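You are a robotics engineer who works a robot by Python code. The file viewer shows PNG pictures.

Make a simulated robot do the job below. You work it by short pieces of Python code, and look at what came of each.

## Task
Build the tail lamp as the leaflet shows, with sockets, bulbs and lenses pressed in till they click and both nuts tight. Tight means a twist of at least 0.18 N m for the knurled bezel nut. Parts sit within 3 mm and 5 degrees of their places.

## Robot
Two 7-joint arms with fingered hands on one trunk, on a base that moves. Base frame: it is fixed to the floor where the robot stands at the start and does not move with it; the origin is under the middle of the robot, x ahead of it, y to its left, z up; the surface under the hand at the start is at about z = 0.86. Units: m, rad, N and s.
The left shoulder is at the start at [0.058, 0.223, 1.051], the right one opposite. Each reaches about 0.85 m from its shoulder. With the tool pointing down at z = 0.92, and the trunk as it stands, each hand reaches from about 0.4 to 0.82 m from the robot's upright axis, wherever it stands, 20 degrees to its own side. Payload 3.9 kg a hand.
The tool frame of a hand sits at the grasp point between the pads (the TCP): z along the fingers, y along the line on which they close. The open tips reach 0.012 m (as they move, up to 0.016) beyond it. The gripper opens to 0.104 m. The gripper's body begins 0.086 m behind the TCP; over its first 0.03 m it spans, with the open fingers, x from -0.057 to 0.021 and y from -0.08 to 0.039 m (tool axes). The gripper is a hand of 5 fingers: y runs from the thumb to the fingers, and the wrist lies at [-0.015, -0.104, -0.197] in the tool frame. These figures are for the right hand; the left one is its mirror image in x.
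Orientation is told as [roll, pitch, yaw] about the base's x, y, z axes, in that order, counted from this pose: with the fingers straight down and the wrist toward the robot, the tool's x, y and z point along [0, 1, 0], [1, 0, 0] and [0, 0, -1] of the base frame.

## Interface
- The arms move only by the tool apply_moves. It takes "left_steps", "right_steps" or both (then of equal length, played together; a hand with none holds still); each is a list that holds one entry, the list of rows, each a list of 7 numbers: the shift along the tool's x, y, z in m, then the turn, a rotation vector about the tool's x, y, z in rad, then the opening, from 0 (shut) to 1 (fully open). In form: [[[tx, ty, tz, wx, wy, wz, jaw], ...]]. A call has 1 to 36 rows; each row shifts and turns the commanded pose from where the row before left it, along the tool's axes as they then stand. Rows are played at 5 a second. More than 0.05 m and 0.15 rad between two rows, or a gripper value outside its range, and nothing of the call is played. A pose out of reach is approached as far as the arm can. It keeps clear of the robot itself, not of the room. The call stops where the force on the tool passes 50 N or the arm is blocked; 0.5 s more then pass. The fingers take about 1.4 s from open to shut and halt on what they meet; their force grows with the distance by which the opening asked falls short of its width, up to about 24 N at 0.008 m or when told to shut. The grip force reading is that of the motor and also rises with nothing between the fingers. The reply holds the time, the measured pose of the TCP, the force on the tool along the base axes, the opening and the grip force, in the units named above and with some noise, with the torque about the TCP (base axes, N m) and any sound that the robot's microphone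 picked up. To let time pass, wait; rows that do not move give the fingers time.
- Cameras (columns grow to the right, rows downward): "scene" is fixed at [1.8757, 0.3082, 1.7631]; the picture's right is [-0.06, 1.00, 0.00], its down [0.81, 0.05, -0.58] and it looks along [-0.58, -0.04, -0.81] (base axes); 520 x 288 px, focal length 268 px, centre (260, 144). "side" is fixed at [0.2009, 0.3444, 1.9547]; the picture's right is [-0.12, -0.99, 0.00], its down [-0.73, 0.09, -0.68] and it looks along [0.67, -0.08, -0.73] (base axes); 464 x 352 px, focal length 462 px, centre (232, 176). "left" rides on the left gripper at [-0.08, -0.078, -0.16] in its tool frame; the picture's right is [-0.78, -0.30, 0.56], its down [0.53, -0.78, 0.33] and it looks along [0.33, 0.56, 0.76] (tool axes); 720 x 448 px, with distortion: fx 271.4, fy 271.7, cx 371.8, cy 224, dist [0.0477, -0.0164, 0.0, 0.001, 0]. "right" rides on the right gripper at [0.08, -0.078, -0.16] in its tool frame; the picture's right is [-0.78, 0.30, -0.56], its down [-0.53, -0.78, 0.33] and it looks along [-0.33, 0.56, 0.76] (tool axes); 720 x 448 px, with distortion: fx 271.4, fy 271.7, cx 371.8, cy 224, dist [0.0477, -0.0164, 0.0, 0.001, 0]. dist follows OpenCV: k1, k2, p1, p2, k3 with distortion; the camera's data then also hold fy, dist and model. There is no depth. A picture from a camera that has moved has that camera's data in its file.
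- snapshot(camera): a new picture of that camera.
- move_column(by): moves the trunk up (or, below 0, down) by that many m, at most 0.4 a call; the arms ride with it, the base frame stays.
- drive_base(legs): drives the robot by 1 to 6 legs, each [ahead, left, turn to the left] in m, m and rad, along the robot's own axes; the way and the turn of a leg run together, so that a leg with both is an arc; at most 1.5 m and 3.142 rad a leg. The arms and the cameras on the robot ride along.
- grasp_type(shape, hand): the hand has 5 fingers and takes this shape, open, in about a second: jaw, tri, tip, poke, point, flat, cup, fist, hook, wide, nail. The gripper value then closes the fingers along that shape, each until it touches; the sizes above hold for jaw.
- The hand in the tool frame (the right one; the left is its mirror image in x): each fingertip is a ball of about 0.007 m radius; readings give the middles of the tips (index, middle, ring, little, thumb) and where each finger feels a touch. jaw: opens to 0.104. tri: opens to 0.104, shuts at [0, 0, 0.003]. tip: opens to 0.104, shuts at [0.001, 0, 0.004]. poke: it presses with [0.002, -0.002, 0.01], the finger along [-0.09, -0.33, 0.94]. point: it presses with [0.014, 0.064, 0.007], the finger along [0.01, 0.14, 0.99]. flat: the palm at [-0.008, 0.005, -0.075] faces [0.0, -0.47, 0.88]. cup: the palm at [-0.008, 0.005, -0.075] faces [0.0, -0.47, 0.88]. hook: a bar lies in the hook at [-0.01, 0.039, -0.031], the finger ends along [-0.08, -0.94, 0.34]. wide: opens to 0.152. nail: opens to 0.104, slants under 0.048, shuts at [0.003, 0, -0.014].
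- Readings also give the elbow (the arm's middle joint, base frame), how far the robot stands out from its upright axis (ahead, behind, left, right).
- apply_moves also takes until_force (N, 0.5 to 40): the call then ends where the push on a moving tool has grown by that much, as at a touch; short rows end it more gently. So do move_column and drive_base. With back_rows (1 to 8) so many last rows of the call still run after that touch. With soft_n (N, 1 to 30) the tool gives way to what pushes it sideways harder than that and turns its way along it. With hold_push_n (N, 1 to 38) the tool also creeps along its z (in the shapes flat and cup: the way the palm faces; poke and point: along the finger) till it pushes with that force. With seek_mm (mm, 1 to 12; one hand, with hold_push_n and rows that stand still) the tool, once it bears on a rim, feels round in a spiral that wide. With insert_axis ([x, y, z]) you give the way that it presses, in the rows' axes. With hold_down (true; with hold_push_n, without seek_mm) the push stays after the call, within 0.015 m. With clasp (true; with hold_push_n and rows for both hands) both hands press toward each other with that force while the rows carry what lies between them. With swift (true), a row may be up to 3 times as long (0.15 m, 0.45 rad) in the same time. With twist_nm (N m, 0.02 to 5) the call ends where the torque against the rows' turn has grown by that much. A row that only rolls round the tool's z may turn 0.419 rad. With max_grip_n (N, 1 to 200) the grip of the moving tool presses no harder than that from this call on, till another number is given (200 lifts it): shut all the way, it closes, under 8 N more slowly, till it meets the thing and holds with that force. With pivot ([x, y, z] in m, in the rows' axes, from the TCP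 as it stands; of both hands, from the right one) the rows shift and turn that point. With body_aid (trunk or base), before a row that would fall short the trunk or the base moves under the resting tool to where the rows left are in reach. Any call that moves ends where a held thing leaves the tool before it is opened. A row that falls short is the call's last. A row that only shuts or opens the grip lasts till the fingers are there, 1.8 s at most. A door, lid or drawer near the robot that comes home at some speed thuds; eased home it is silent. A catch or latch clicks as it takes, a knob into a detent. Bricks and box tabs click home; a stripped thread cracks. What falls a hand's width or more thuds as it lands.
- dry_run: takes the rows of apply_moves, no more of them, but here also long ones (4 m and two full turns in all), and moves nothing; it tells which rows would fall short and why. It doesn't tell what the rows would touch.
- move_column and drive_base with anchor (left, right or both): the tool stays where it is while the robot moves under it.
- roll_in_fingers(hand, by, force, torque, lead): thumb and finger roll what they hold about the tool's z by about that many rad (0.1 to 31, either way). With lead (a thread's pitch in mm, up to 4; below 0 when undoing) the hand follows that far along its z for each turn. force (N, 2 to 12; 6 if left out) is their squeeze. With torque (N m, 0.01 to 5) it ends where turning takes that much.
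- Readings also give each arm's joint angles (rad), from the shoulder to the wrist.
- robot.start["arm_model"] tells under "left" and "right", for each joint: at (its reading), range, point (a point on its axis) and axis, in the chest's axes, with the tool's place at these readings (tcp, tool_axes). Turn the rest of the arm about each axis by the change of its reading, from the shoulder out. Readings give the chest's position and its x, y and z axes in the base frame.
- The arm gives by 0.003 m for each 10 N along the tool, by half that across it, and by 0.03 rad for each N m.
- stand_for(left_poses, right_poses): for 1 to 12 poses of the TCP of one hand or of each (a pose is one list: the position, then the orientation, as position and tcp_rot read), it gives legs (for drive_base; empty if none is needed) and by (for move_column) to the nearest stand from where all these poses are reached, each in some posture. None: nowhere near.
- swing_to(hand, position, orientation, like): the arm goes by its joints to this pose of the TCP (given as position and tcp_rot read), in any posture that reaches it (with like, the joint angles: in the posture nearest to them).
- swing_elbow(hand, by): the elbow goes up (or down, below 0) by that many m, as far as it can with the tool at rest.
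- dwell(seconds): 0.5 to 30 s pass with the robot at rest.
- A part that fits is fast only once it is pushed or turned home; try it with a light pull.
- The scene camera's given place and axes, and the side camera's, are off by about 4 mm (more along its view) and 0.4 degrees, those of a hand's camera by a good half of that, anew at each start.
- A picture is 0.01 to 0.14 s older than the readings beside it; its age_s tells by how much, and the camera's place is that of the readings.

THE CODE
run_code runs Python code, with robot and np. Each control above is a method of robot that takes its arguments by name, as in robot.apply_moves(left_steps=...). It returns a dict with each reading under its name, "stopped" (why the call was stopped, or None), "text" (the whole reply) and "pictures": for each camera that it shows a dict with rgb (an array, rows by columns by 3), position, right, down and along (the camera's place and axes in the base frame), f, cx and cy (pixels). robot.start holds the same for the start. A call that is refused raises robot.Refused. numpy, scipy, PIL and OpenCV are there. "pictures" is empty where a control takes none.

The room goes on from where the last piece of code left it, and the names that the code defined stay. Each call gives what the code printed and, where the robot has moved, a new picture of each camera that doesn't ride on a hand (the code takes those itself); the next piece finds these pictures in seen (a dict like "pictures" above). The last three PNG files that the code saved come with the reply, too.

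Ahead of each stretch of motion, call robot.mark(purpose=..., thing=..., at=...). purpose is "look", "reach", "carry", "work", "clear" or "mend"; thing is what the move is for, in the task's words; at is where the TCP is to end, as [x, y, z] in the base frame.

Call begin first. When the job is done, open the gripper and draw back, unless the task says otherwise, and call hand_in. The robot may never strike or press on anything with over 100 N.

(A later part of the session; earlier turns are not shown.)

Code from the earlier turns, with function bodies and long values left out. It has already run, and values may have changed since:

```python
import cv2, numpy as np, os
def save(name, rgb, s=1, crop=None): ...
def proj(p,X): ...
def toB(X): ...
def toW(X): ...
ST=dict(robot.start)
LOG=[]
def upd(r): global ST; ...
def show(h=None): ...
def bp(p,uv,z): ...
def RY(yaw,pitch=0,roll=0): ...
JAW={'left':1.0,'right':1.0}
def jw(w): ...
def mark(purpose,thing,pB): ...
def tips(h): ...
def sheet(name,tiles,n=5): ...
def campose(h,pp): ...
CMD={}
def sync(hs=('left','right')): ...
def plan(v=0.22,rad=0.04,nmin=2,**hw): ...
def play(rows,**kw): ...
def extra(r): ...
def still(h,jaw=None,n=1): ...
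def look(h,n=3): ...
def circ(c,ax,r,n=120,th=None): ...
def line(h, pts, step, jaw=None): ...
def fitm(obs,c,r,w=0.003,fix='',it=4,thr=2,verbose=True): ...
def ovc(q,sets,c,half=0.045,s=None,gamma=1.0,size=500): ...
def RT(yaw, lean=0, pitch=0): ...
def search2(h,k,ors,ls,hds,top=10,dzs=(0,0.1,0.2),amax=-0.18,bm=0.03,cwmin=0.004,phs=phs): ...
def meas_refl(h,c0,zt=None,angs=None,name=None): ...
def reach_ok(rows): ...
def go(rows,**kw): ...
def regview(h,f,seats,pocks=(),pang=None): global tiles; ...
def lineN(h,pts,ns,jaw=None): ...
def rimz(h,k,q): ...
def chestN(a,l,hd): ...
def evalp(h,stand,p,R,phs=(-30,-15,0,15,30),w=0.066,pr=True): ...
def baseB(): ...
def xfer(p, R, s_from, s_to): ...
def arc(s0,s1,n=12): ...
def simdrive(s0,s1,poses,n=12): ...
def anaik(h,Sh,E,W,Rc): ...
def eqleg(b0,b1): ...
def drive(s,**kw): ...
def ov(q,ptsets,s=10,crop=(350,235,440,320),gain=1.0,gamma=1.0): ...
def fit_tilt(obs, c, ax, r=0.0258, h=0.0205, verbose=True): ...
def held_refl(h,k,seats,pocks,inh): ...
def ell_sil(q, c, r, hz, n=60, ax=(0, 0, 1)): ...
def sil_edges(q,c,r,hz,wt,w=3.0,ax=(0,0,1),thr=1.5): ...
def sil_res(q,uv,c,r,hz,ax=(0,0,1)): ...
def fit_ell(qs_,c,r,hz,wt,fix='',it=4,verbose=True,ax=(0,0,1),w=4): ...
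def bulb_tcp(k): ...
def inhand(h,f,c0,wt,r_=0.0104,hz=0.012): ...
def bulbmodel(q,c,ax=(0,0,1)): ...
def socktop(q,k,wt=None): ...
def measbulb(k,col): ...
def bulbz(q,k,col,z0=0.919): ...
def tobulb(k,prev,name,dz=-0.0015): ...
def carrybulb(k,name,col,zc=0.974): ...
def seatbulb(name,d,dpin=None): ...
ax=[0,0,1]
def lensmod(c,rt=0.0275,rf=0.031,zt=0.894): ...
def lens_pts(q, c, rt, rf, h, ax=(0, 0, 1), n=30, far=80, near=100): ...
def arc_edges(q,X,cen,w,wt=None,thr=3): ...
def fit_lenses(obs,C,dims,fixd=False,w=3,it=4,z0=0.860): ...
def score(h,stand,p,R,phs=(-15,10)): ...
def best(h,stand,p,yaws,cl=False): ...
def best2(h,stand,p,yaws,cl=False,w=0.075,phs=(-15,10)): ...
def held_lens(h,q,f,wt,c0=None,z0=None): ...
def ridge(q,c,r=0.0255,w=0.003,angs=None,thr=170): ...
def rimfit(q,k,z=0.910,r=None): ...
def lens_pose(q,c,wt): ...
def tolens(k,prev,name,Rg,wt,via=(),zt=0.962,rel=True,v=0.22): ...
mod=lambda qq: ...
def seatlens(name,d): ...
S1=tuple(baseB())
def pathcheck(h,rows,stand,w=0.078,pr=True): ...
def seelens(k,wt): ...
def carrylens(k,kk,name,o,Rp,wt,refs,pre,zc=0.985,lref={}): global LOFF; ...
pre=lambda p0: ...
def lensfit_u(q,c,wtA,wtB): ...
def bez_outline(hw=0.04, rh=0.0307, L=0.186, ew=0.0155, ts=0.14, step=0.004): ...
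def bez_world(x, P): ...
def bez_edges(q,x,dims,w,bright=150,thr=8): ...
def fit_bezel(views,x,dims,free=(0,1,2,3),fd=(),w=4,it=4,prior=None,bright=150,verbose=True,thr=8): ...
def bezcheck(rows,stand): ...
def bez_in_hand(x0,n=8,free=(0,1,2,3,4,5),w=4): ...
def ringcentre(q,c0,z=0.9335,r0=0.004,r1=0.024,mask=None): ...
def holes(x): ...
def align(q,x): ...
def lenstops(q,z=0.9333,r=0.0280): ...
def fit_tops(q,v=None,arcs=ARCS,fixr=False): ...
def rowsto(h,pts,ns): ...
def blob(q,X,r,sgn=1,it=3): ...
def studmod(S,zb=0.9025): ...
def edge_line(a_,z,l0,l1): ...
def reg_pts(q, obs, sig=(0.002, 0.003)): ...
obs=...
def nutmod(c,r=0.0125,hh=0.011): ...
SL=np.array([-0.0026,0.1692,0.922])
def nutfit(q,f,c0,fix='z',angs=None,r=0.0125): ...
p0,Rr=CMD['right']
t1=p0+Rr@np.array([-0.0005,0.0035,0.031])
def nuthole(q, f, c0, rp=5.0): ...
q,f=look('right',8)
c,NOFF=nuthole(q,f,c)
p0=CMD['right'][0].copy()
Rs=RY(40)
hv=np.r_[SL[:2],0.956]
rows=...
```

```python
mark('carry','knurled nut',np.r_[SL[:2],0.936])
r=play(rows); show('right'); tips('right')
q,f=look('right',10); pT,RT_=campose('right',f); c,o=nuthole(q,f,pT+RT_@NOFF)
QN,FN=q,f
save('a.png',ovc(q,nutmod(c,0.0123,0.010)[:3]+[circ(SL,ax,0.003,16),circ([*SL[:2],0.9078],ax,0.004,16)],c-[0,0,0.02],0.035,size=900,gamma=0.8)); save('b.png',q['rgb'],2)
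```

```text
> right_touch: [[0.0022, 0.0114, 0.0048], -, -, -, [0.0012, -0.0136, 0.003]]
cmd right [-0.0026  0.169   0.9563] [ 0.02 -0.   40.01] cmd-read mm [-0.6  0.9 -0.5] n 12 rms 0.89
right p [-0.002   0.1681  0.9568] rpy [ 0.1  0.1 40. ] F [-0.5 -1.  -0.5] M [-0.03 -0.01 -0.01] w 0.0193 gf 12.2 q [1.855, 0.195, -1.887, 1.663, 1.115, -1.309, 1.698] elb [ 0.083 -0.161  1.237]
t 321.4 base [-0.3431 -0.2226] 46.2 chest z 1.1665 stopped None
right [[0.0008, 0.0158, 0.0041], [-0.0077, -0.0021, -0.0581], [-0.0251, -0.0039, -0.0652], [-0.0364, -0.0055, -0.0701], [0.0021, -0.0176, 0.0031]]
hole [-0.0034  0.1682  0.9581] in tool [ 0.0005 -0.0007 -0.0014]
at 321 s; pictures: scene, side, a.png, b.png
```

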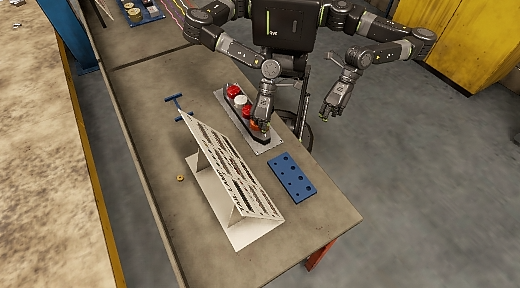

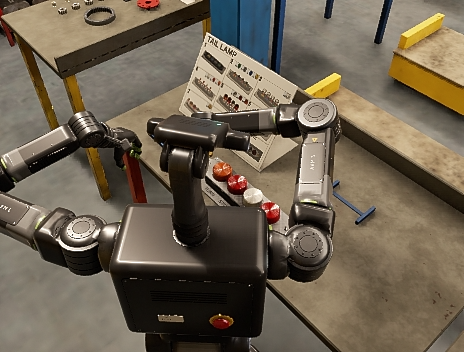

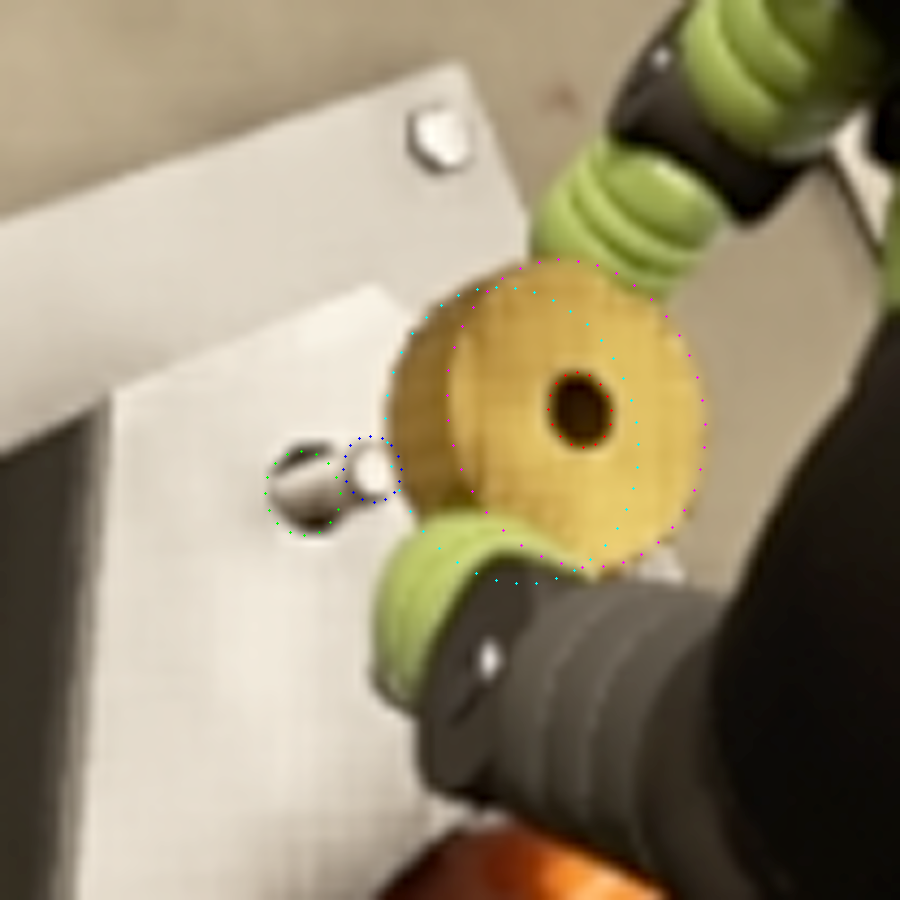

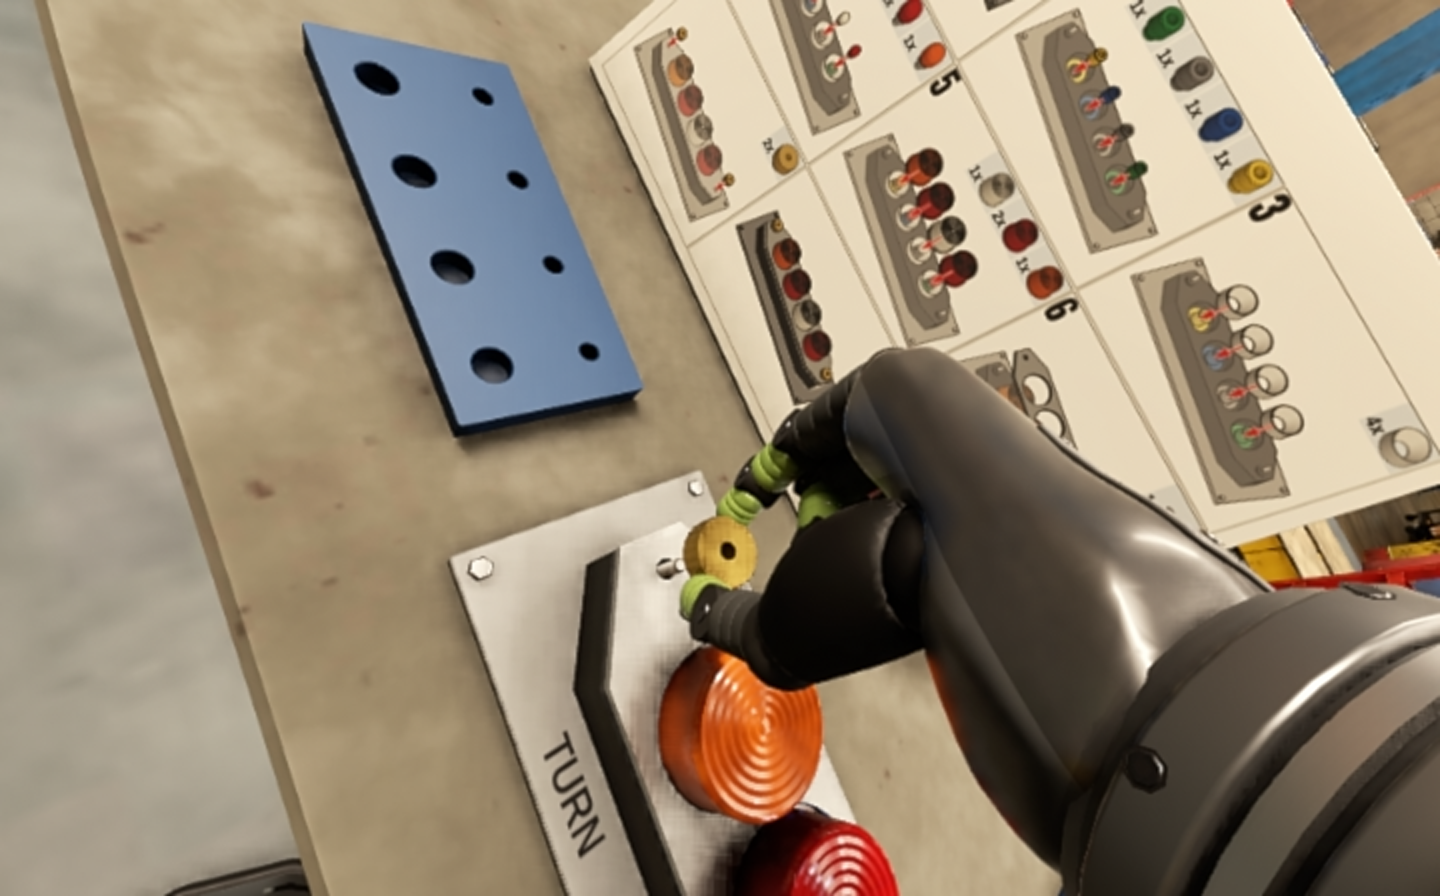

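```python
p0=CMD['right'][0].copy(); xy=p0[:2]+[0.0008,0.0008]
r=go({'right':line('right',[np.r_[xy,0.950],np.r_[xy,0.941],np.r_[xy,0.930]],[0.006,0.0045,0.0015])},until_force=2.5); show('right'); tips('right')
q,f=look('right',10); pT,RT_=campose('right',f); c,o=nuthole(q,f,pT+RT_@NOFF)
save('a.png',ovc(q,nutmod(c,0.0123,0.010)[:3]+[circ(SL,ax,0.003,16),circ([*SL[:2],0.9078],ax,0.004,16)],c-[0,0,0.01],0.035,size=700,gamma=0.8))
ql,fl=look('left',8); save('b.png',ovc(ql,[],SL+[0,0,0.005],0.04,size=700,gamma=0.8))
```

```text
> right_touch: [[0.0015, 0.0123, 0.0042], -, -, -, [0.0, -0.0134, 0.0026]]
cmd right [-0.0016  0.1699  0.9298] [ 0.04  0.   40.03] cmd-read mm [ 0.5 -0.2 -0.3] n 12 rms 0.92
right p [-0.0022  0.1702  0.9301] rpy [ 0.1  0.2 40. ] F [-1.  -0.3 -0.2] M [ 0.02  0.03 -0.02] w 0.0188 gf 11.9 q [1.822, 0.182, -1.929, 1.649, 1.077, -1.274, 1.73] elb [ 0.087 -0.154  1.225]
t 324.2 base [-0.3431 -0.2226] 46.2 chest z 1.1646 stopped None
right [[0.0008, 0.0158, 0.0041], [-0.0077, -0.0021, -0.0581], [-0.0251, -0.0039, -0.0652], [-0.0364, -0.0055, -0.0701], [-0.0002, -0.0184, 0.0026]]
hole [-0.0026  0.1695  0.932 ] in tool [-0.0001 -0.0008 -0.0014]
at 324 s; pictures: scene, side, a.png, b.png
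```

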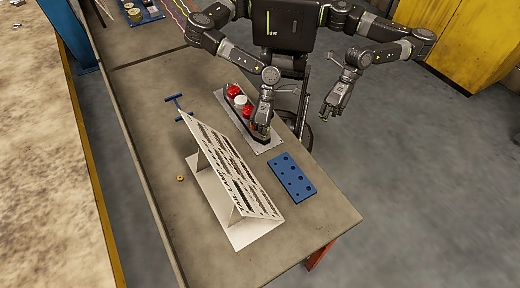

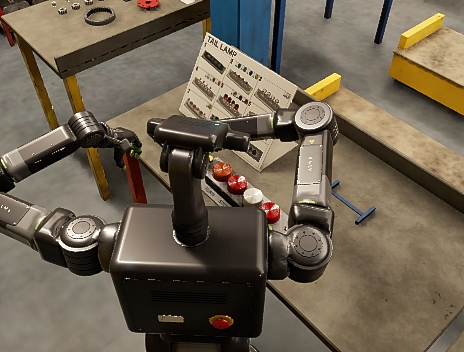

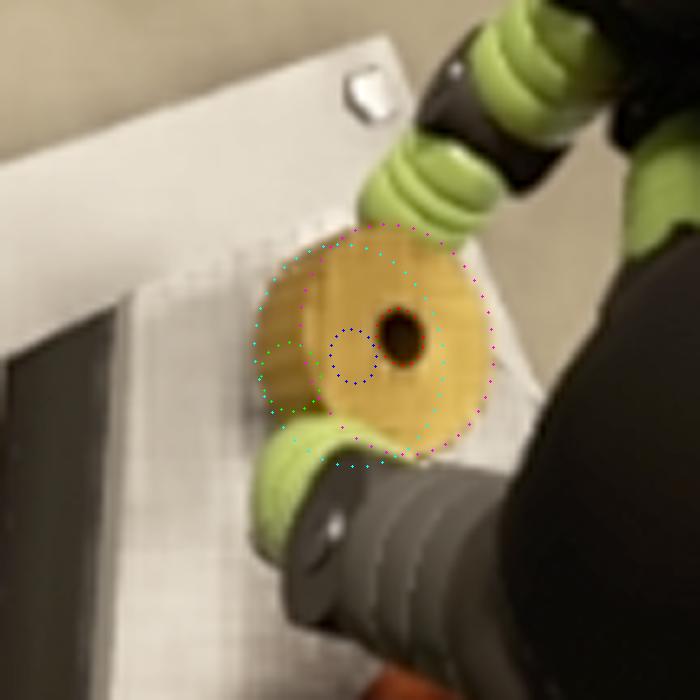

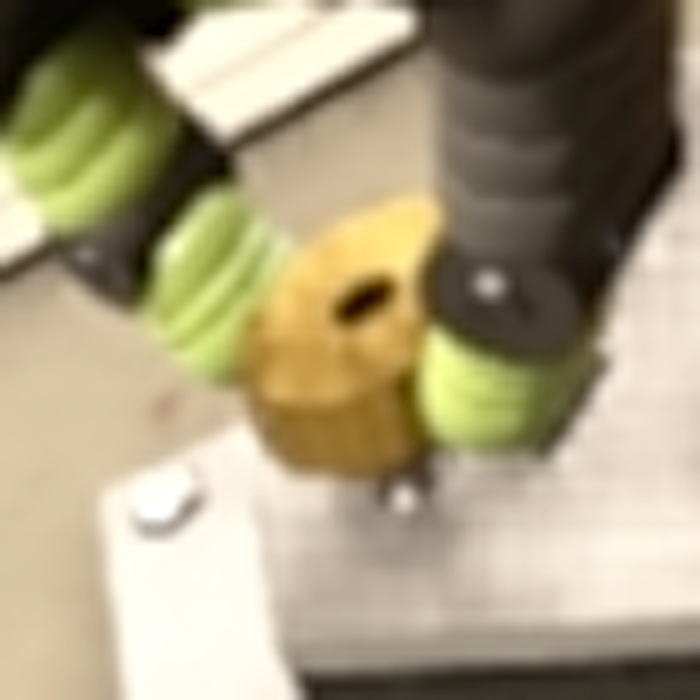

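```python
mark('work','knurled nut',[*xy,0.923])
p0=CMD['right'][0].copy()
r=go({'right':line('right',[np.r_[xy,0.9215]],0.001)},until_force=2.5); show('right'); tips('right')
def nutz(S):
    q,f=look('right',8); pT,RT_=campose('right',f); c,o=nuthole(q,f,np.r_[S[:2],pT[2]+0.0014]); cam=toB(q['position']); u=c-cam
    t=np.dot(S[:2]-cam[:2],u[:2])/np.dot(u[:2],u[:2]); X=cam+t*u; print('nut top on stud axis',X,'miss',((X[:2]-S[:2])*1000).round(1),'in tool',RT_.T@(X-pT)); return q,f,X
q,f,X=nutz(SL)
ql,fl=look('left',8); sheet('a.png',[ovc(q,nutmod(X,0.0123,0.010)[:3],X-[0,0,0.005],0.035,size=600,gamma=0.8),ovc(ql,[],SL+[0,0,0.005],0.04,size=600,gamma=0.8)],2)
```

```text
> right_touch: [[0.0021, 0.012, 0.0045], -, -, -, [0.0015, -0.0124, 0.0028]]
   > stopped in row 5 (right hand): the force on the tool changed by as much as was asked; the commanded pose now lies on the row's line, as far along as the tool got
STOPPED stopped in row 5 (right hand): the force on the tool changed by as much as was asked; the commanded pose now lies on the row's line, as far along as the tool got
cmd right [-0.0015  0.1699  0.9265] [ 0.07 -0.01 40.04] cmd-read mm [0.5 1.5 0.9] n 12 rms 0.86
right p [-0.002   0.1684  0.9256] rpy [ 0.1  0.1 40. ] F [-1.4 -0.  -0.2] M [ 0.02  0.03 -0.01] w 0.0187 gf 11.6 q [1.815, 0.182, -1.932, 1.651, 1.068, -1.272, 1.735] elb [ 0.086 -0.152  1.222]
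t 325.6 base [-0.3431 -0.2226] 46.2 chest z 1.1646 stopped stopped in row 5 (right hand): the force on the tool changed by as much as was asked; the commanded pose now lies on the row's line, as far along as the tool got
right [[0.0008, 0.0158, 0.0041], [-0.0077, -0.0021, -0.0581], [-0.0251, -0.0039, -0.0652], [-0.0364, -0.0055, -0.0701], [0.0006, -0.0177, 0.0024]]
hole [-0.003   0.1691  0.9275] in tool [ 0.0003 -0.0009 -0.0014]
nut top on stud axis [-0.0026  0.1691  0.927 ] miss [-0.  -0.1] in tool [ 0.0001 -0.0006 -0.0009]
at 326 s; pictures: scene, side, a.png
```

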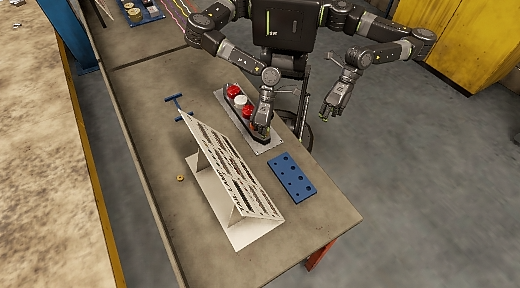

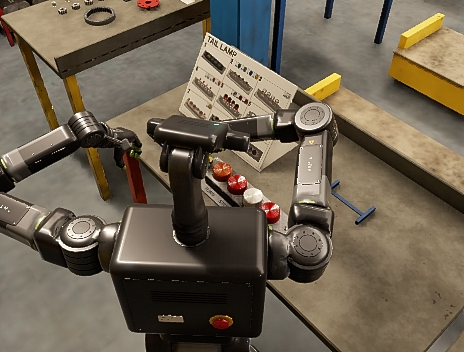

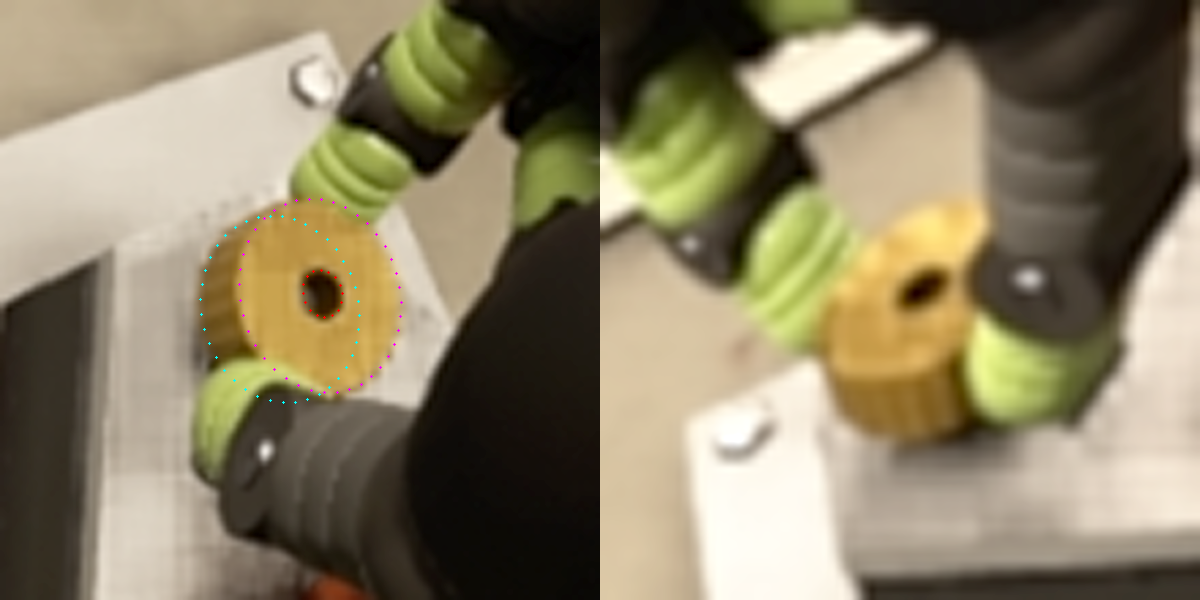

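```python
r=upd(robot.roll_in_fingers(hand='right',by=6.3,force=7,torque=0.25,lead=1.0)); extra(r); show('right'); tips('right')
JAW['right']=jw(ST['right_grip_width']); sync(('right',))
q,f,X=nutz(SL)
ql,fl=look('left',8); sheet('a.png',[ovc(q,nutmod(X,0.0123,0.010)[:3],X-[0,0,0.005],0.035,size=600,gamma=0.8),ovc(ql,[],SL+[0,0,0.005],0.04,size=600,gamma=0.8)],2)
```

```text
> fingers rolled: 6.301
   > strokes: 9
right p [-0.0003  0.1679  0.9257] rpy [ 0.1  0.1 40. ] F [-0.7  0.1 -0.5] M [-0.01  0.01 -0.02] w 0.0273 gf 0.0 q [1.813, 0.182, -1.932, 1.651, 1.066, -1.271, 1.735] elb [ 0.086 -0.152  1.222]
t 344.2 base [-0.3431 -0.2226] 46.2 chest z 1.1646 stopped None
right [[0.0066, 0.0202, 0.0043], [-0.0085, -0.0031, -0.0509], [-0.025, -0.0057, -0.0589], [-0.0365, -0.0068, -0.0648], [-0.0052, -0.0214, 0.0023]]
cmd right [-0.0016  0.1698  0.9259] [ 0.03  0.01 40.02] cmd-read mm [-1.4  1.8  0.2] n 12 rms 0.87
hole [-0.0031  0.169   0.9273] in tool [ 0.001  -0.0012 -0.0014]
nut top on stud axis [-0.0026  0.169   0.9266] miss [-0.  -0.2] in tool [ 0.0007 -0.0009 -0.0007]
at 344 s; pictures: scene, side, a.png
```

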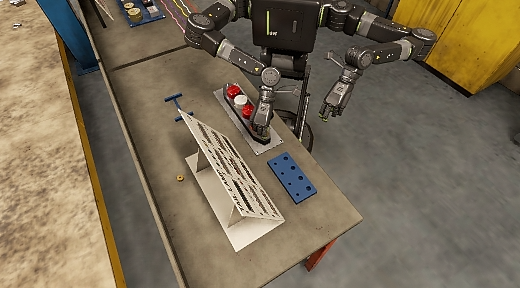

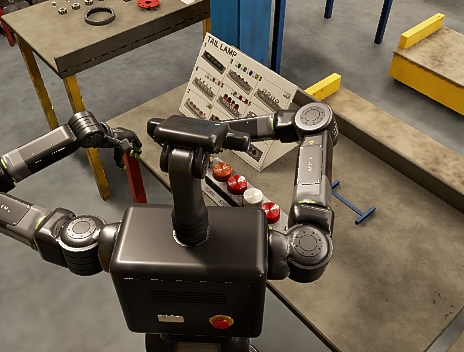

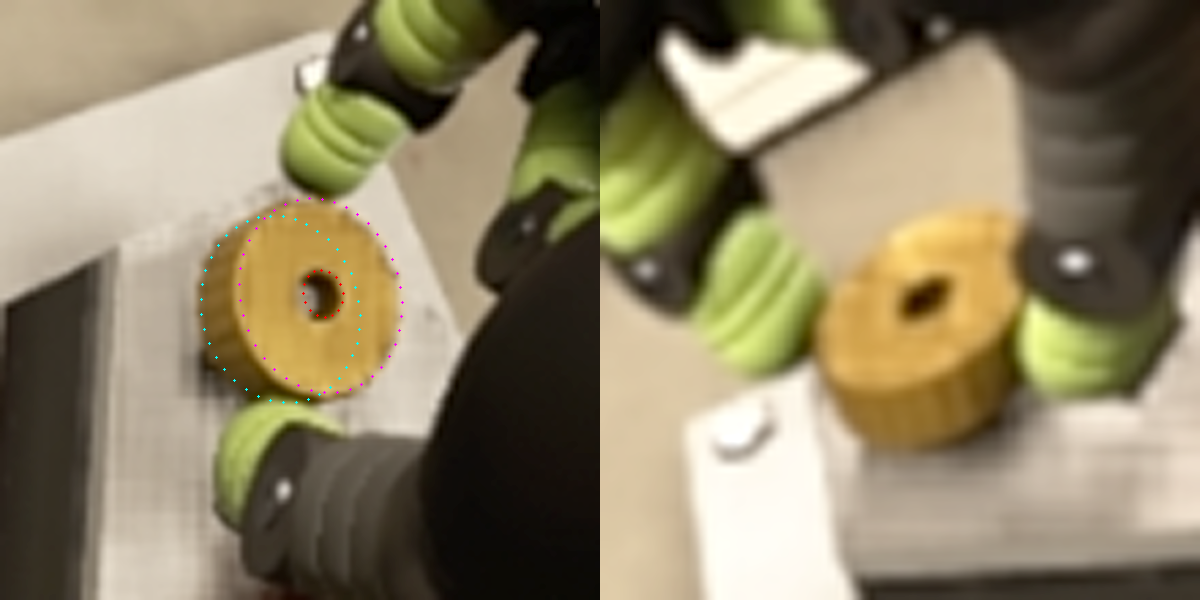

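```python
QL_prev=ql
r=upd(robot.roll_in_fingers(hand='right',by=19,force=7,torque=0.26,lead=1.0)); extra(r); show('right'); tips('right')
JAW['right']=jw(ST['right_grip_width']); sync(('right',))
q,f=look('right',8); ql,fl=look('left',8)
sheet('a.png',[ovc(q,[],SL+[0,0,0.0],0.035,size=600,gamma=0.8),ovc(ql,[],SL+[0,0,0.005],0.04,size=600,gamma=0.8)],2)
print(r['text'][-900:])
```

```text
> left_mean force: [0.09, 0.19, 0.15]
   > right_mean force: [1.11, 0.45, 4.78]
   > right_touch: [[0.003, 0.0282, 0.0115], -, -, -, -]
   > fingers rolled: 17.209
   > strokes: 23
right p [0.0089 0.1768 0.9204] rpy [  0.2  -0.2 -53.6] F [-0.7  0.   7.1] M [-0.15 -0.13 -0.02] w 0.0338 gf 0.2 q [1.578, -0.337, -1.733, 0.546, 1.34, -2.018, 2.564] elb [-0.05  -0.051  1.15 ]
t 420.9 base [-0.3431 -0.2226] 46.2 chest z 1.1648 stopped None
right [[-0.0004, 0.0252, 0.0035], [-0.0079, -0.0028, -0.0472], [-0.0254, -0.0072, -0.0561], [-0.0362, -0.0079, -0.0619], [0.0005, -0.0257, 0.0024]]
cmd right [0.0094 0.1768 0.9201] [  0.19  -0.09 -53.61] cmd-read mm [ 0.4 -0.  -0.3] n 12 rms 0.95
ow: [0.9407, 0.854, 1.1563]
right_position: [1.2336, 0.2864, 0.9204]
right_tcp_rot: [0.004, -0.004, -1.914]
right_ft_force: [-0.4, 0.6, 7.1]
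right_mean force: [1.11, 0.45, 4.78]
right_torque: [-0.19, 0.05, -0.02]
right_grip_width: 0.0338
right_finger_force: 0.2
right_shape: tip
right_fingertips: [[-0.0004, 0.0252, 0.0035], [-0.0079, -0.0028, -0.0472], [-0.0254, -0.0072, -0.0561], [-0.0362, -0.0079, -0.0619], [0.0005, -0.0257, 0.0024]]
right_touch: [[0.003, 0.0282, 0.0115], -, -, -, -]
right_joint angles: [1.578, -0.337, -1.733, 0.546, 1.34, -2.018, 2.564]
right_elbow: [1.0115, 0.208, 1.1497]
trunk travel left (down, up): [-0.28, 0.111]
robot x, y, heading: [0.7057, 0.3554, -0.172]
stands out: [0.588, 0.378, 0.601, 0.29]
chest position: [0.6921, 0.3633, 1.1648]
chest axes: [[0.9843, -0.1701, -0.0465], [0.1702, 0.9854, -0.0024], [0.0462, -0.0055, 0.9989]]
fingers rolled: 17.209
strokes: 23
at 421 s; pictures: scene, side, a.png
```

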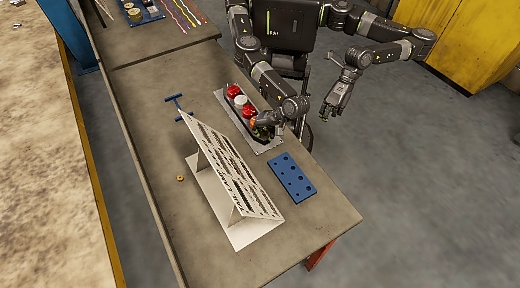

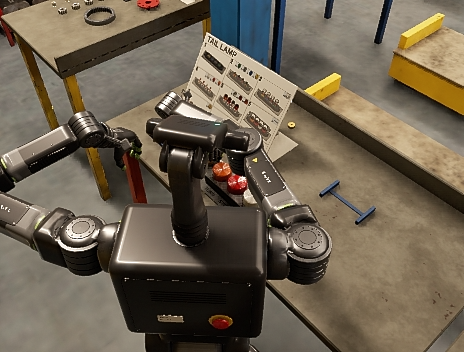

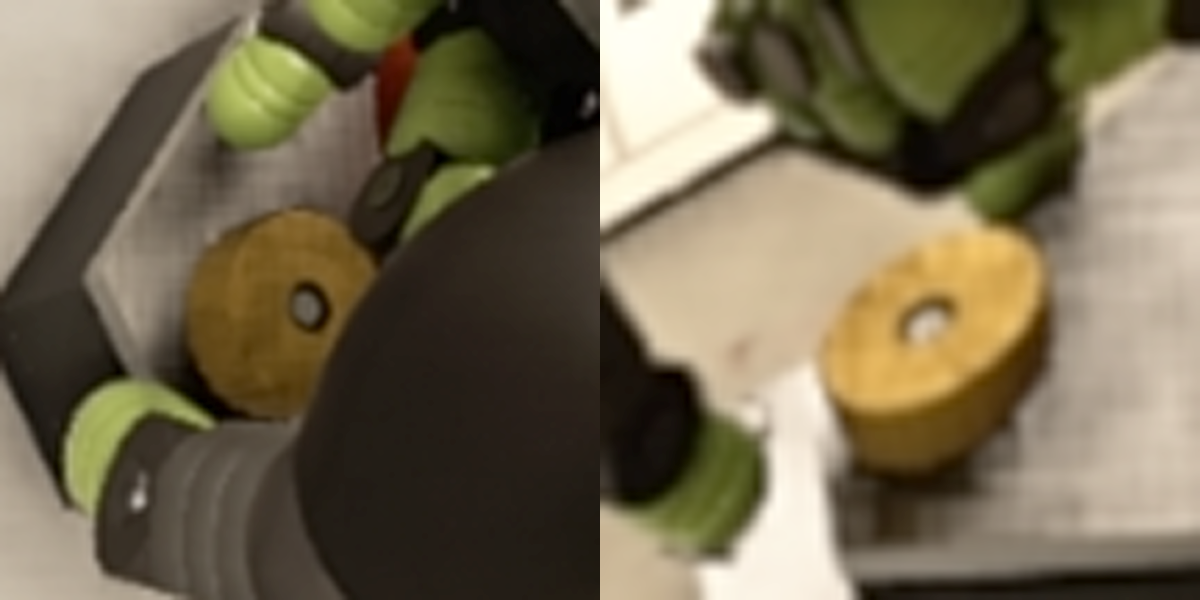

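```python
print(r['text']); print({k:v for k,v in r.items() if k not in ('text','pictures') and not k.startswith(('left','right'))})
print(LOG[-2]['text'][-400:])
save('a.png',q['rgb'],2); save('b.png',ql['rgb'],2)
```

```text
time: 420.9
left_position: [1.1705, 0.5254, 0.9994]
left_tcp_rot: [-0.001, 0.002, -0.591]
left_ft_force: [0.4, 0.1, -0.6]
left_mean force: [0.09, 0.19, 0.15]
left_torque: [0.01, -0.02, 0.03]
left_grip_width: 0.0405
left_finger_force: 0.0
left_shape: tri
left_fingertips: [[-0.0094, 0.0275, 0.0039], [0.0087, 0.0266, 0.0044], [0.0249, -0.0083, -0.0555], [0.0366, -0.0075, -0.062], [-0.0006, -0.0268, 0.0029]]
left_joint angles: [1.511, 1.25, -1.328, 2.189, 1.292, -1.15, 0.567]
left_elbow: [0.9407, 0.854, 1.1563]
right_position: [1.2336, 0.2864, 0.9204]
right_tcp_rot: [0.004, -0.004, -1.914]
right_ft_force: [-0.4, 0.6, 7.1]
right_mean force: [1.11, 0.45, 4.78]
right_torque: [-0.19, 0.05, -0.02]
right_grip_width: 0.0338
right_finger_force: 0.2
right_shape: tip
right_fingertips: [[-0.0004, 0.0252, 0.0035], [-0.0079, -0.0028, -0.0472], [-0.0254, -0.0072, -0.0561], [-0.0362, -0.0079, -0.0619], [0.0005, -0.0257, 0.0024]]
right_touch: [[0.003, 0.0282, 0.0115], -, -, -, -]
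right_joint angles: [1.578, -0.337, -1.733, 0.546, 1.34, -2.018, 2.564]
right_elbow: [1.0115, 0.208, 1.1497]
trunk travel left (down, up): [-0.28, 0.111]
robot x, y, heading: [0.7057, 0.3554, -0.172]
stands out: [0.588, 0.378, 0.601, 0.29]
chest position: [0.6921, 0.3633, 1.1648]
chest axes: [[0.9843, -0.1701, -0.0465], [0.1702, 0.9854, -0.0024], [0.0462, -0.0055, 0.9989]]
fingers rolled: 17.209
strokes: 23
{'stopped': None, 'time': 420.9, 'trunk travel left (down, up)': [-0.28, 0.111], 'robot x, y, heading': [0.7057, 0.3554, -0.172], 'stands out': [0.588, 0.378, 0.601, 0.29], 'chest position': [0.6921, 0.3633, 1.1648], 'chest axes': [[0.9843, -0.1701, -0.0465], [0.1702, 0.9854, -0.0024], [0.0462, -0.0055, 0.9989]], 'fingers rolled': 17.209, 'strokes': 23}
_joint angles: [1.813, 0.182, -1.932, 1.651, 1.066, -1.271, 1.735]
right_elbow: [1.004, 0.0392, 1.2216]
trunk travel left (down, up): [-0.28, 0.112]
robot x, y, heading: [0.7057, 0.3554, -0.172]
stands out: [0.564, 0.379, 0.6, 0.327]
chest position: [0.6931, 0.3618, 1.1646]
chest axes: [[0.9843, -0.1699, -0.0479], [0.17, 0.9854, -0.0016], [0.0474, -0.0066, 0.9989]]
fingers rolled: 6.301
strokes: 9
at 421 s; pictures: a.png, b.png
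```

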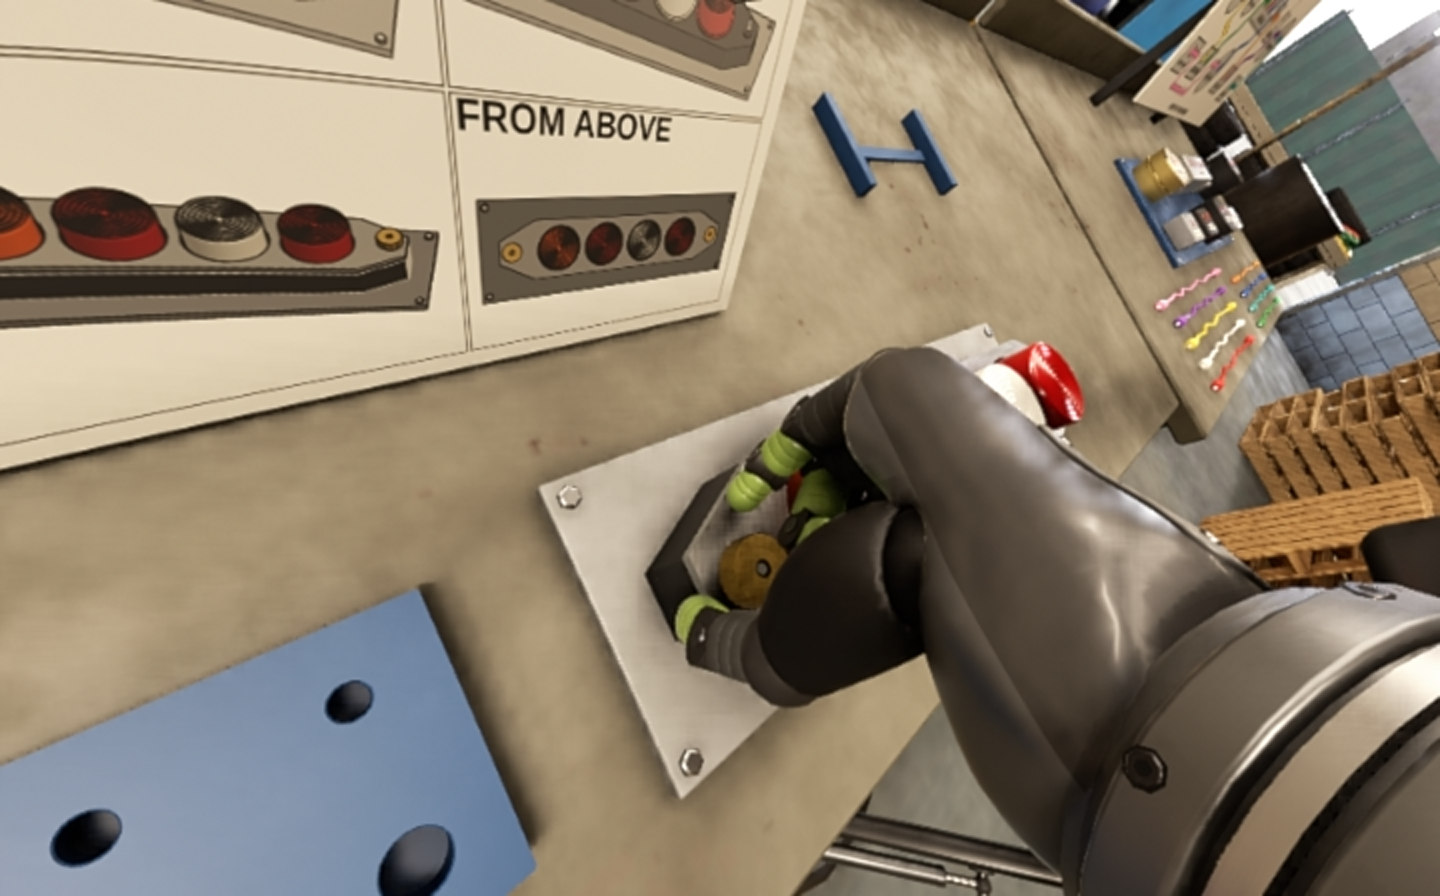

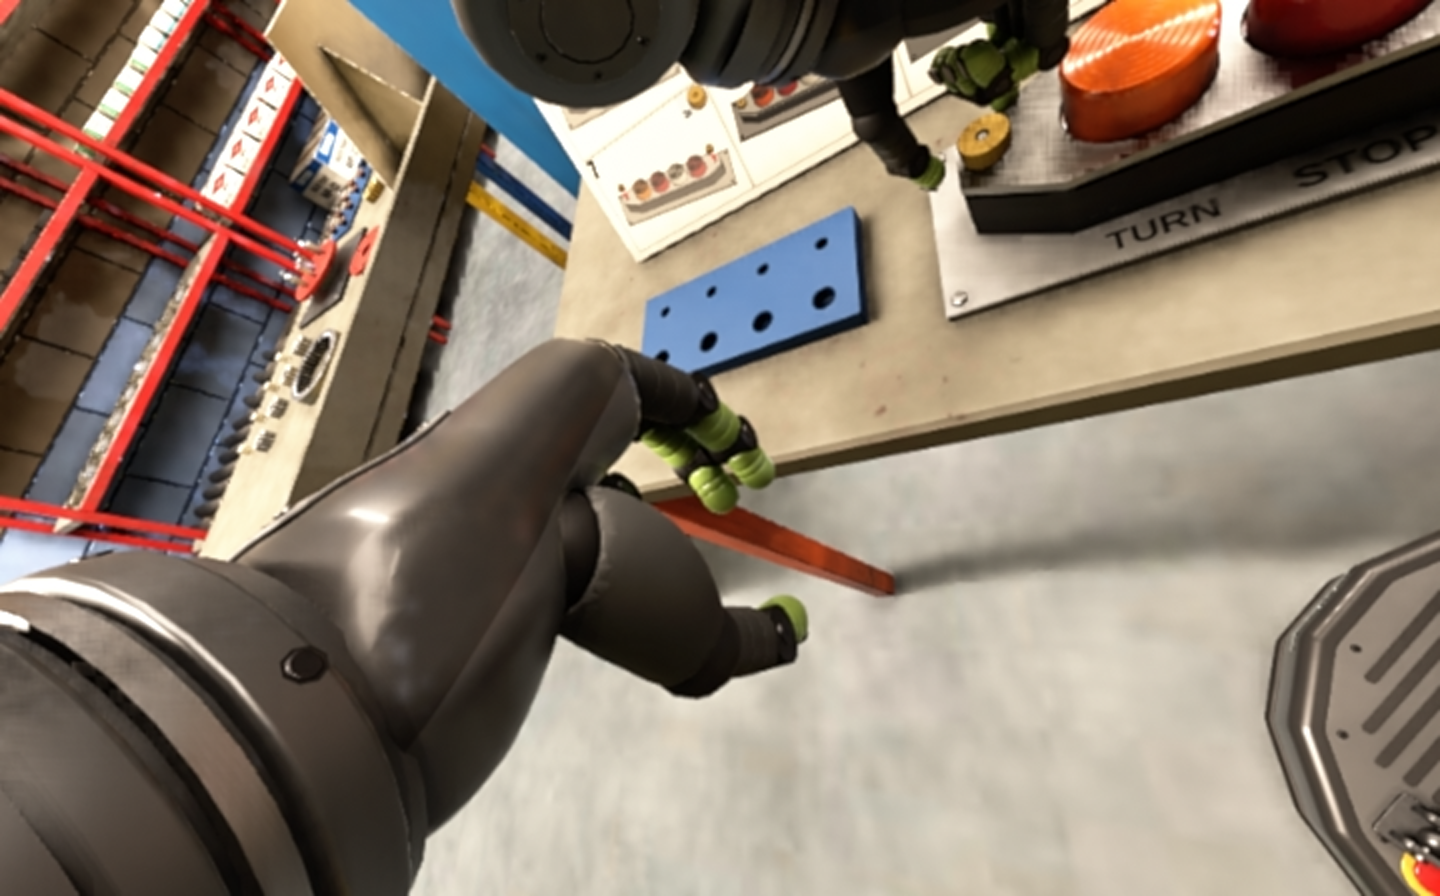

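```python
p0=CMD['right'][0].copy(); Rs=RY(42); tg=np.r_[-0.0019,0.1697,0.9245]
mark('mend','knurled nut',tg)
rows=plan(right=[(p0+[0,0,0.022],None,jw(0.038)),(np.r_[tg[:2],0.945],RY(-30),None),(np.r_[tg[:2],0.945],Rs,None)],v=0.12,rad=0.008)
pathcheck('right',rows,S1,0.038); print(reach_ok(rows))
```

```text
[0.009 0.177 0.928] -53 hand 98 wall 418 arm [146, 147, 147] [-0.07, -0.01, 0.01]
[0.009 0.176 0.942] -51 hand 105 wall 419 arm [152, 161, 161] [-0.1, -0.03, 0.03]
[0.005 0.174 0.943] -44 hand 106 wall 419 arm [147, 162, 162] [-0.11, -0.02, 0.07]
[0.001 0.172 0.944] -36 hand 108 wall 421 arm [144, 163, 163] [-0.11, -0.0, 0.11]
[-0.002  0.17   0.945] -28 hand 109 wall 422 arm [141, 164, 164] [-0.09, 0.02, 0.15]
[-0.002  0.17   0.945] -20 hand 108 wall 420 arm [138, 164, 164] [-0.06, 0.06, 0.2]
[-0.002  0.17   0.945] -11 hand 108 wall 420 arm [136, 164, 164] [-0.02, 0.11, 0.25]
[-0.002  0.17   0.945] -3 hand 108 wall 421 arm [134, 164, 164] [0.02, 0.16, 0.31]
[-0.002  0.17   0.945] 4 hand 108 wall 421 arm [132, 164, 164] [0.08, 0.21, 0.37]
[-0.002  0.17   0.945] 12 hand 108 wall 420 arm [131, 164, 164] [0.14, 0.28, 0.43]
[-0.002  0.17   0.945] 20 hand 108 wall 421 arm [129, 164, 164] [0.21, 0.35, 0.47]
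[-0.002  0.17   0.945] 28 hand 109 wall 422 arm [128, 164, 164] [0.28, 0.43, 0.51]
[-0.002  0.17   0.945] 36 hand 110 wall 420 arm [127, 164, 164] [0.36, 0.51, 0.55]
[-0.002  0.17   0.945] 40 hand 111 wall 418 arm [127, 164, 164] [0.41, 0.56, 0.58]
[-0.002  0.17   0.945] 41 hand 112 wall 418 arm [127, 164, 164] [0.42, 0.57, 0.59]
True
at 421 s; pictures: scene, side
```

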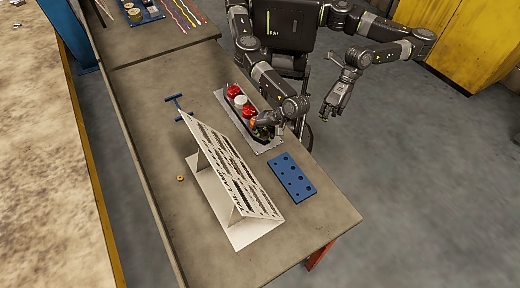

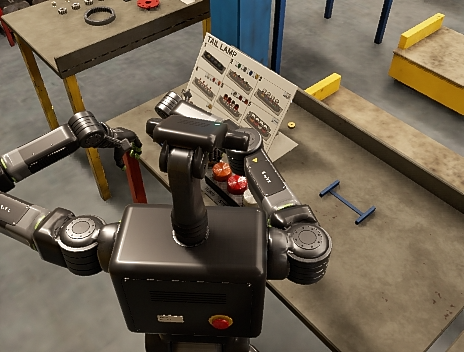

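```python
r=play(rows); show('right'); tips('right')
q,f=look('right',10); c,o=nutfit(q,f,np.r_[SL[:2],0.924]); c2,_=nutfit(q,f,c,fix='r')
ql,fl=look('left',10); qlr=reg_pts(ql,obs)
cl,_=fitm([(qlr,None,[1,0.5,-1.5])],np.r_[SL[:2],0.924],0.0123,0.003,fix='zr')
sheet('a.png',[ovc(q,nutmod(c,0.0123,0.010)[:3],c-[0,0,0.005],0.035,size=600,gamma=0.8),ovc(qlr,nutmod(np.r_[SL[:2],0.924],0.0123,0.010)[:3]+[circ([*SL[:2],0.908],ax,0.007,20)],SL+[0,0,-0.003],0.03,size=600,gamma=0.8)],2)
```

```text
cmd right [-0.002   0.1696  0.9453] [ 0.01 -0.04 41.97] cmd-read mm [ 0.3 -0.  -1. ] n 12 rms 0.84
right p [-0.0023  0.1696  0.9463] rpy [ 0.2 -0.1 41.9] F [-0.5 -0.5 -0.4] M [-0.05  0.01  0.01] w 0.0388 gf 0.0 q [1.737, 0.229, -1.775, 1.669, 1.009, -1.372, 1.628] elb [ 0.096 -0.161  1.198]
t 425.1 base [-0.3431 -0.2226] 46.2 chest z 1.164 stopped None
right [[0.0003, 0.0262, 0.0036], [-0.0079, -0.0028, -0.0472], [-0.0254, -0.0072, -0.0561], [-0.0362, -0.0079, -0.0619], [-0.0002, -0.027, 0.0038]]
fit [-0.0033  0.1689  0.924 ] 0.012 med 0.2 [60]
nut top in tool [-0.0002 -0.0012  0.0216] TCP [-0.0025  0.1697  0.9456]
fit [0.001  0.1686 0.9168] 0.0125 med 0.19 [60]
nut top in tool [-0.0033  0.0018  0.0288] TCP [-0.0025  0.1697  0.9456]
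reg [ 0.3  1.9  0.9  0.8 -0.8 -0.9] res [ 0.19 -0.3   0.49  0.01 -0.37  0.41 -0.35 -0.09]
fit [-0.0039  0.1691  0.924 ] 0.0123 med 0.3 [60]
at 425 s; pictures: scene, side, a.png
```

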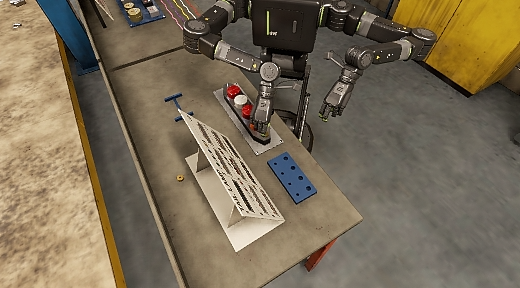

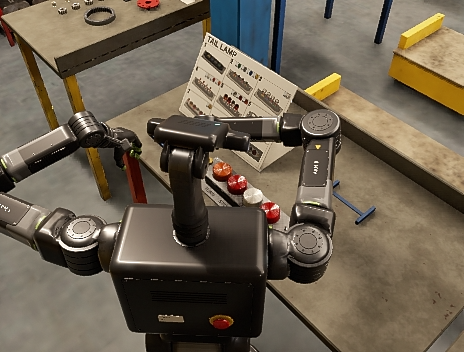

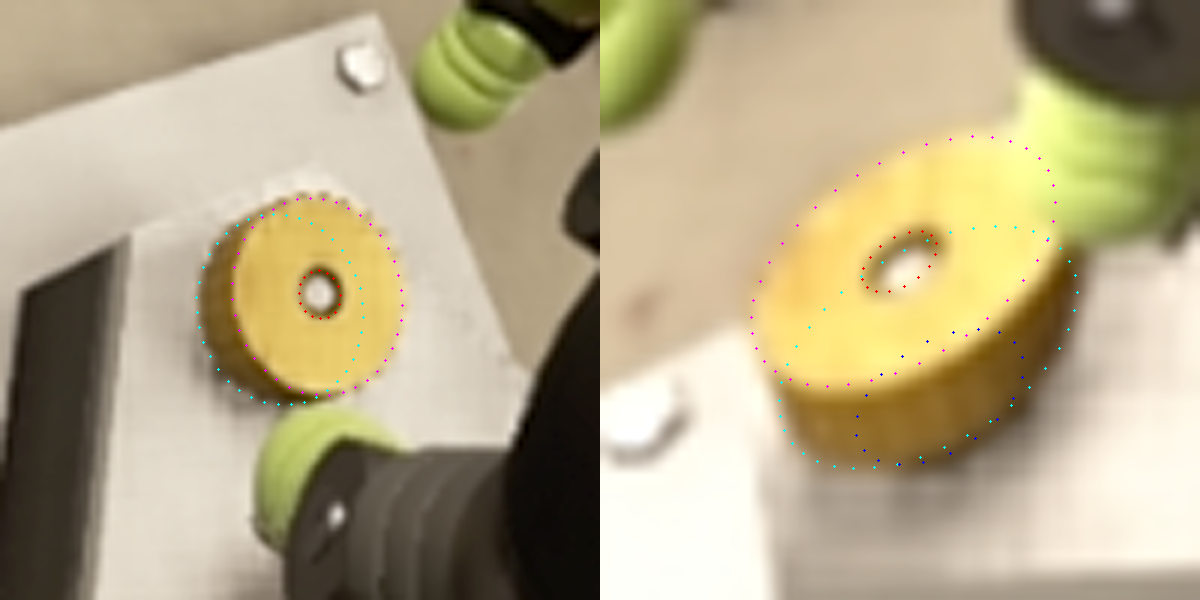

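```python
p0=CMD['right'][0].copy(); t1=np.r_[p0[:2]+[0.0003,-0.0003],0.9228]
r=go({'right':lineN('right',[np.r_[t1[:2],0.938],np.r_[t1[:2],0.927],t1],[1,1,1],jaw=jw(0.033))},until_force=4); show('right')
q,f=look('right',8); c,o=nutfit(q,f,np.r_[SL[:2],0.9232],fix='zr',r=0.0121)
save('a.png',ovc(q,nutmod(c,0.0121,0.010)[:3],c-[0,0,0.005],0.035,size=600,gamma=0.8))
```

```text
cmd right [-0.0016  0.1693  0.9227] [-0.01  0.   42.  ] cmd-read mm [ 0.3 -0.6  0.8] n 12 rms 0.95
right p [-0.0019  0.1699  0.9219] rpy [ 0.2 -0.1 41.9] F [ 0.   0.6 -0.8] M [-0.01 -0.02 -0.02] w 0.029 gf 0.0 q [1.712, 0.222, -1.813, 1.662, 0.977, -1.34, 1.655] elb [ 0.095 -0.158  1.187]
t 426.6 base [-0.3431 -0.2226] 46.2 chest z 1.1637 stopped None
fit [-0.0036  0.1687  0.9232] 0.0121 med 0.31 [59]
nut top in tool [ 0.0004 -0.0019 -0.0006] TCP [-0.002   0.1697  0.9226]
at 427 s; pictures: scene, side, a.png
```

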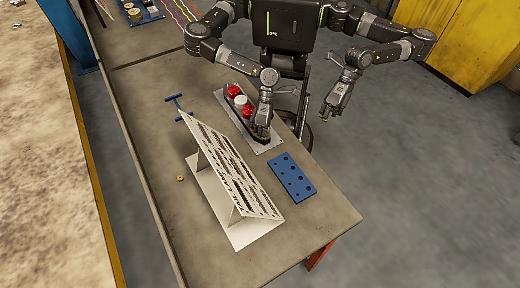

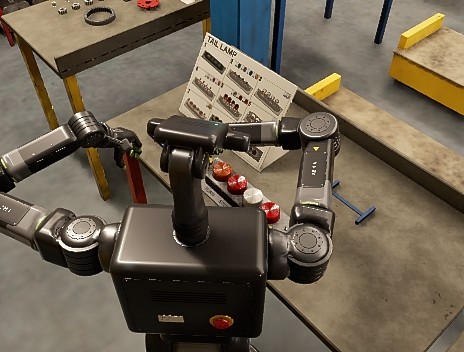

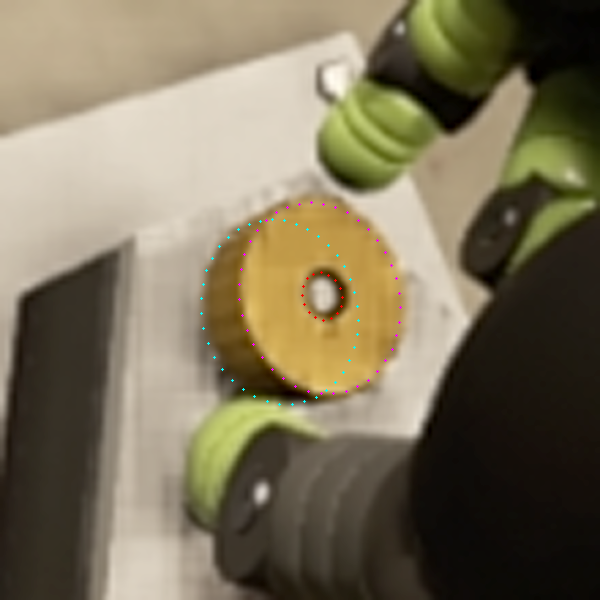

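```python
mark('work','knurled nut',CMD['right'][0])
r=play({'right':[[0,-0.001,0,0,0,0,jw(0.027)]]+still('right',0.0,1)+still('right',0.0,2)},max_grip_n=200); show('right'); tips('right')
q0,f0=look('right',8); ql0,_=look('left',8)
rows={'right':[[0,0,0,0,0,0.035,0.0] for i in range(20)]}
r=go(rows,twist_nm=0.24); show('right'); tips('right')
q,f=look('right',8); ql,_=look('left',8)
sheet('a.png',[ovc(qq,[],SL+[0,0,-0.003],0.03,size=500,gamma=0.8) for qq in (q0,q,ql0,ql)],2)
```

```text
> left_mean force: [-0.19, 0.03, 0.14]
   > right_mean force: [-0.68, 0.72, -0.23]
   > right_touch: [[0.0019, 0.0122, 0.0029], -, -, -, [-0.0003, -0.0127, 0.0028]]
cmd right [-0.0024  0.1686  0.9228] [-0.02  0.01 41.99] cmd-read mm [-0.2 -0.4 -0.3] n 12 rms 0.88
right p [-0.0022  0.169   0.9231] rpy [ 0.2  0.1 42. ] F [-1.  -1.1  0.1] M [ 0.01 -0.03 -0.03] w 0.0215 gf 23.8 q [1.712, 0.222, -1.812, 1.663, 0.979, -1.344, 1.653] elb [ 0.095 -0.158  1.187]
t 428.9 base [-0.3431 -0.2226] 46.2 chest z 1.1636 stopped None
right [[0.0016, 0.0166, 0.0029], [-0.0079, -0.0013, -0.059], [-0.0246, -0.005, -0.0654], [-0.037, -0.0051, -0.0702], [0.0002, -0.0166, 0.0026]]
   > right_touch: [[0.0027, 0.0129, 0.0026], -, -, -, [0.0023, -0.0129, 0.0029]]
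   > stopped in row 11 (right hand): the torque grew by the amount asked; the commanded pose is now the measured one
STOPPED stopped in row 11 (right hand): the torque grew by the amount asked; the commanded pose is now the measured one
cmd right [-0.0026  0.1681  0.9219] [ 0.21  0.06 22.25] cmd-read mm [-2.1  0.7 -0.2] n 12 rms 0.84
right p [-0.0005  0.1674  0.9221] rpy [ 0.1  0.  22.7] F [-0.4 -1.9  0.3] M [-0.    0.01  0.25] w 0.0213 gf 23.7 q [1.682, 0.12, -1.796, 1.559, 1.023, -1.552, 1.913] elb [ 0.076 -0.134  1.184]
t 432.9 base [-0.3431 -0.2226] 46.2 chest z 1.1662 stopped stopped in row 11 (right hand): the torque grew by the amount asked; the commanded pose is now the measured one
right [[0.0027, 0.016, 0.003], [-0.0079, -0.0013, -0.059], [-0.0242, -0.005, -0.0641], [-0.0371, -0.0056, -0.071], [0.0006, -0.0172, 0.0031]]
at 433 s; pictures: scene, side, a.png
```

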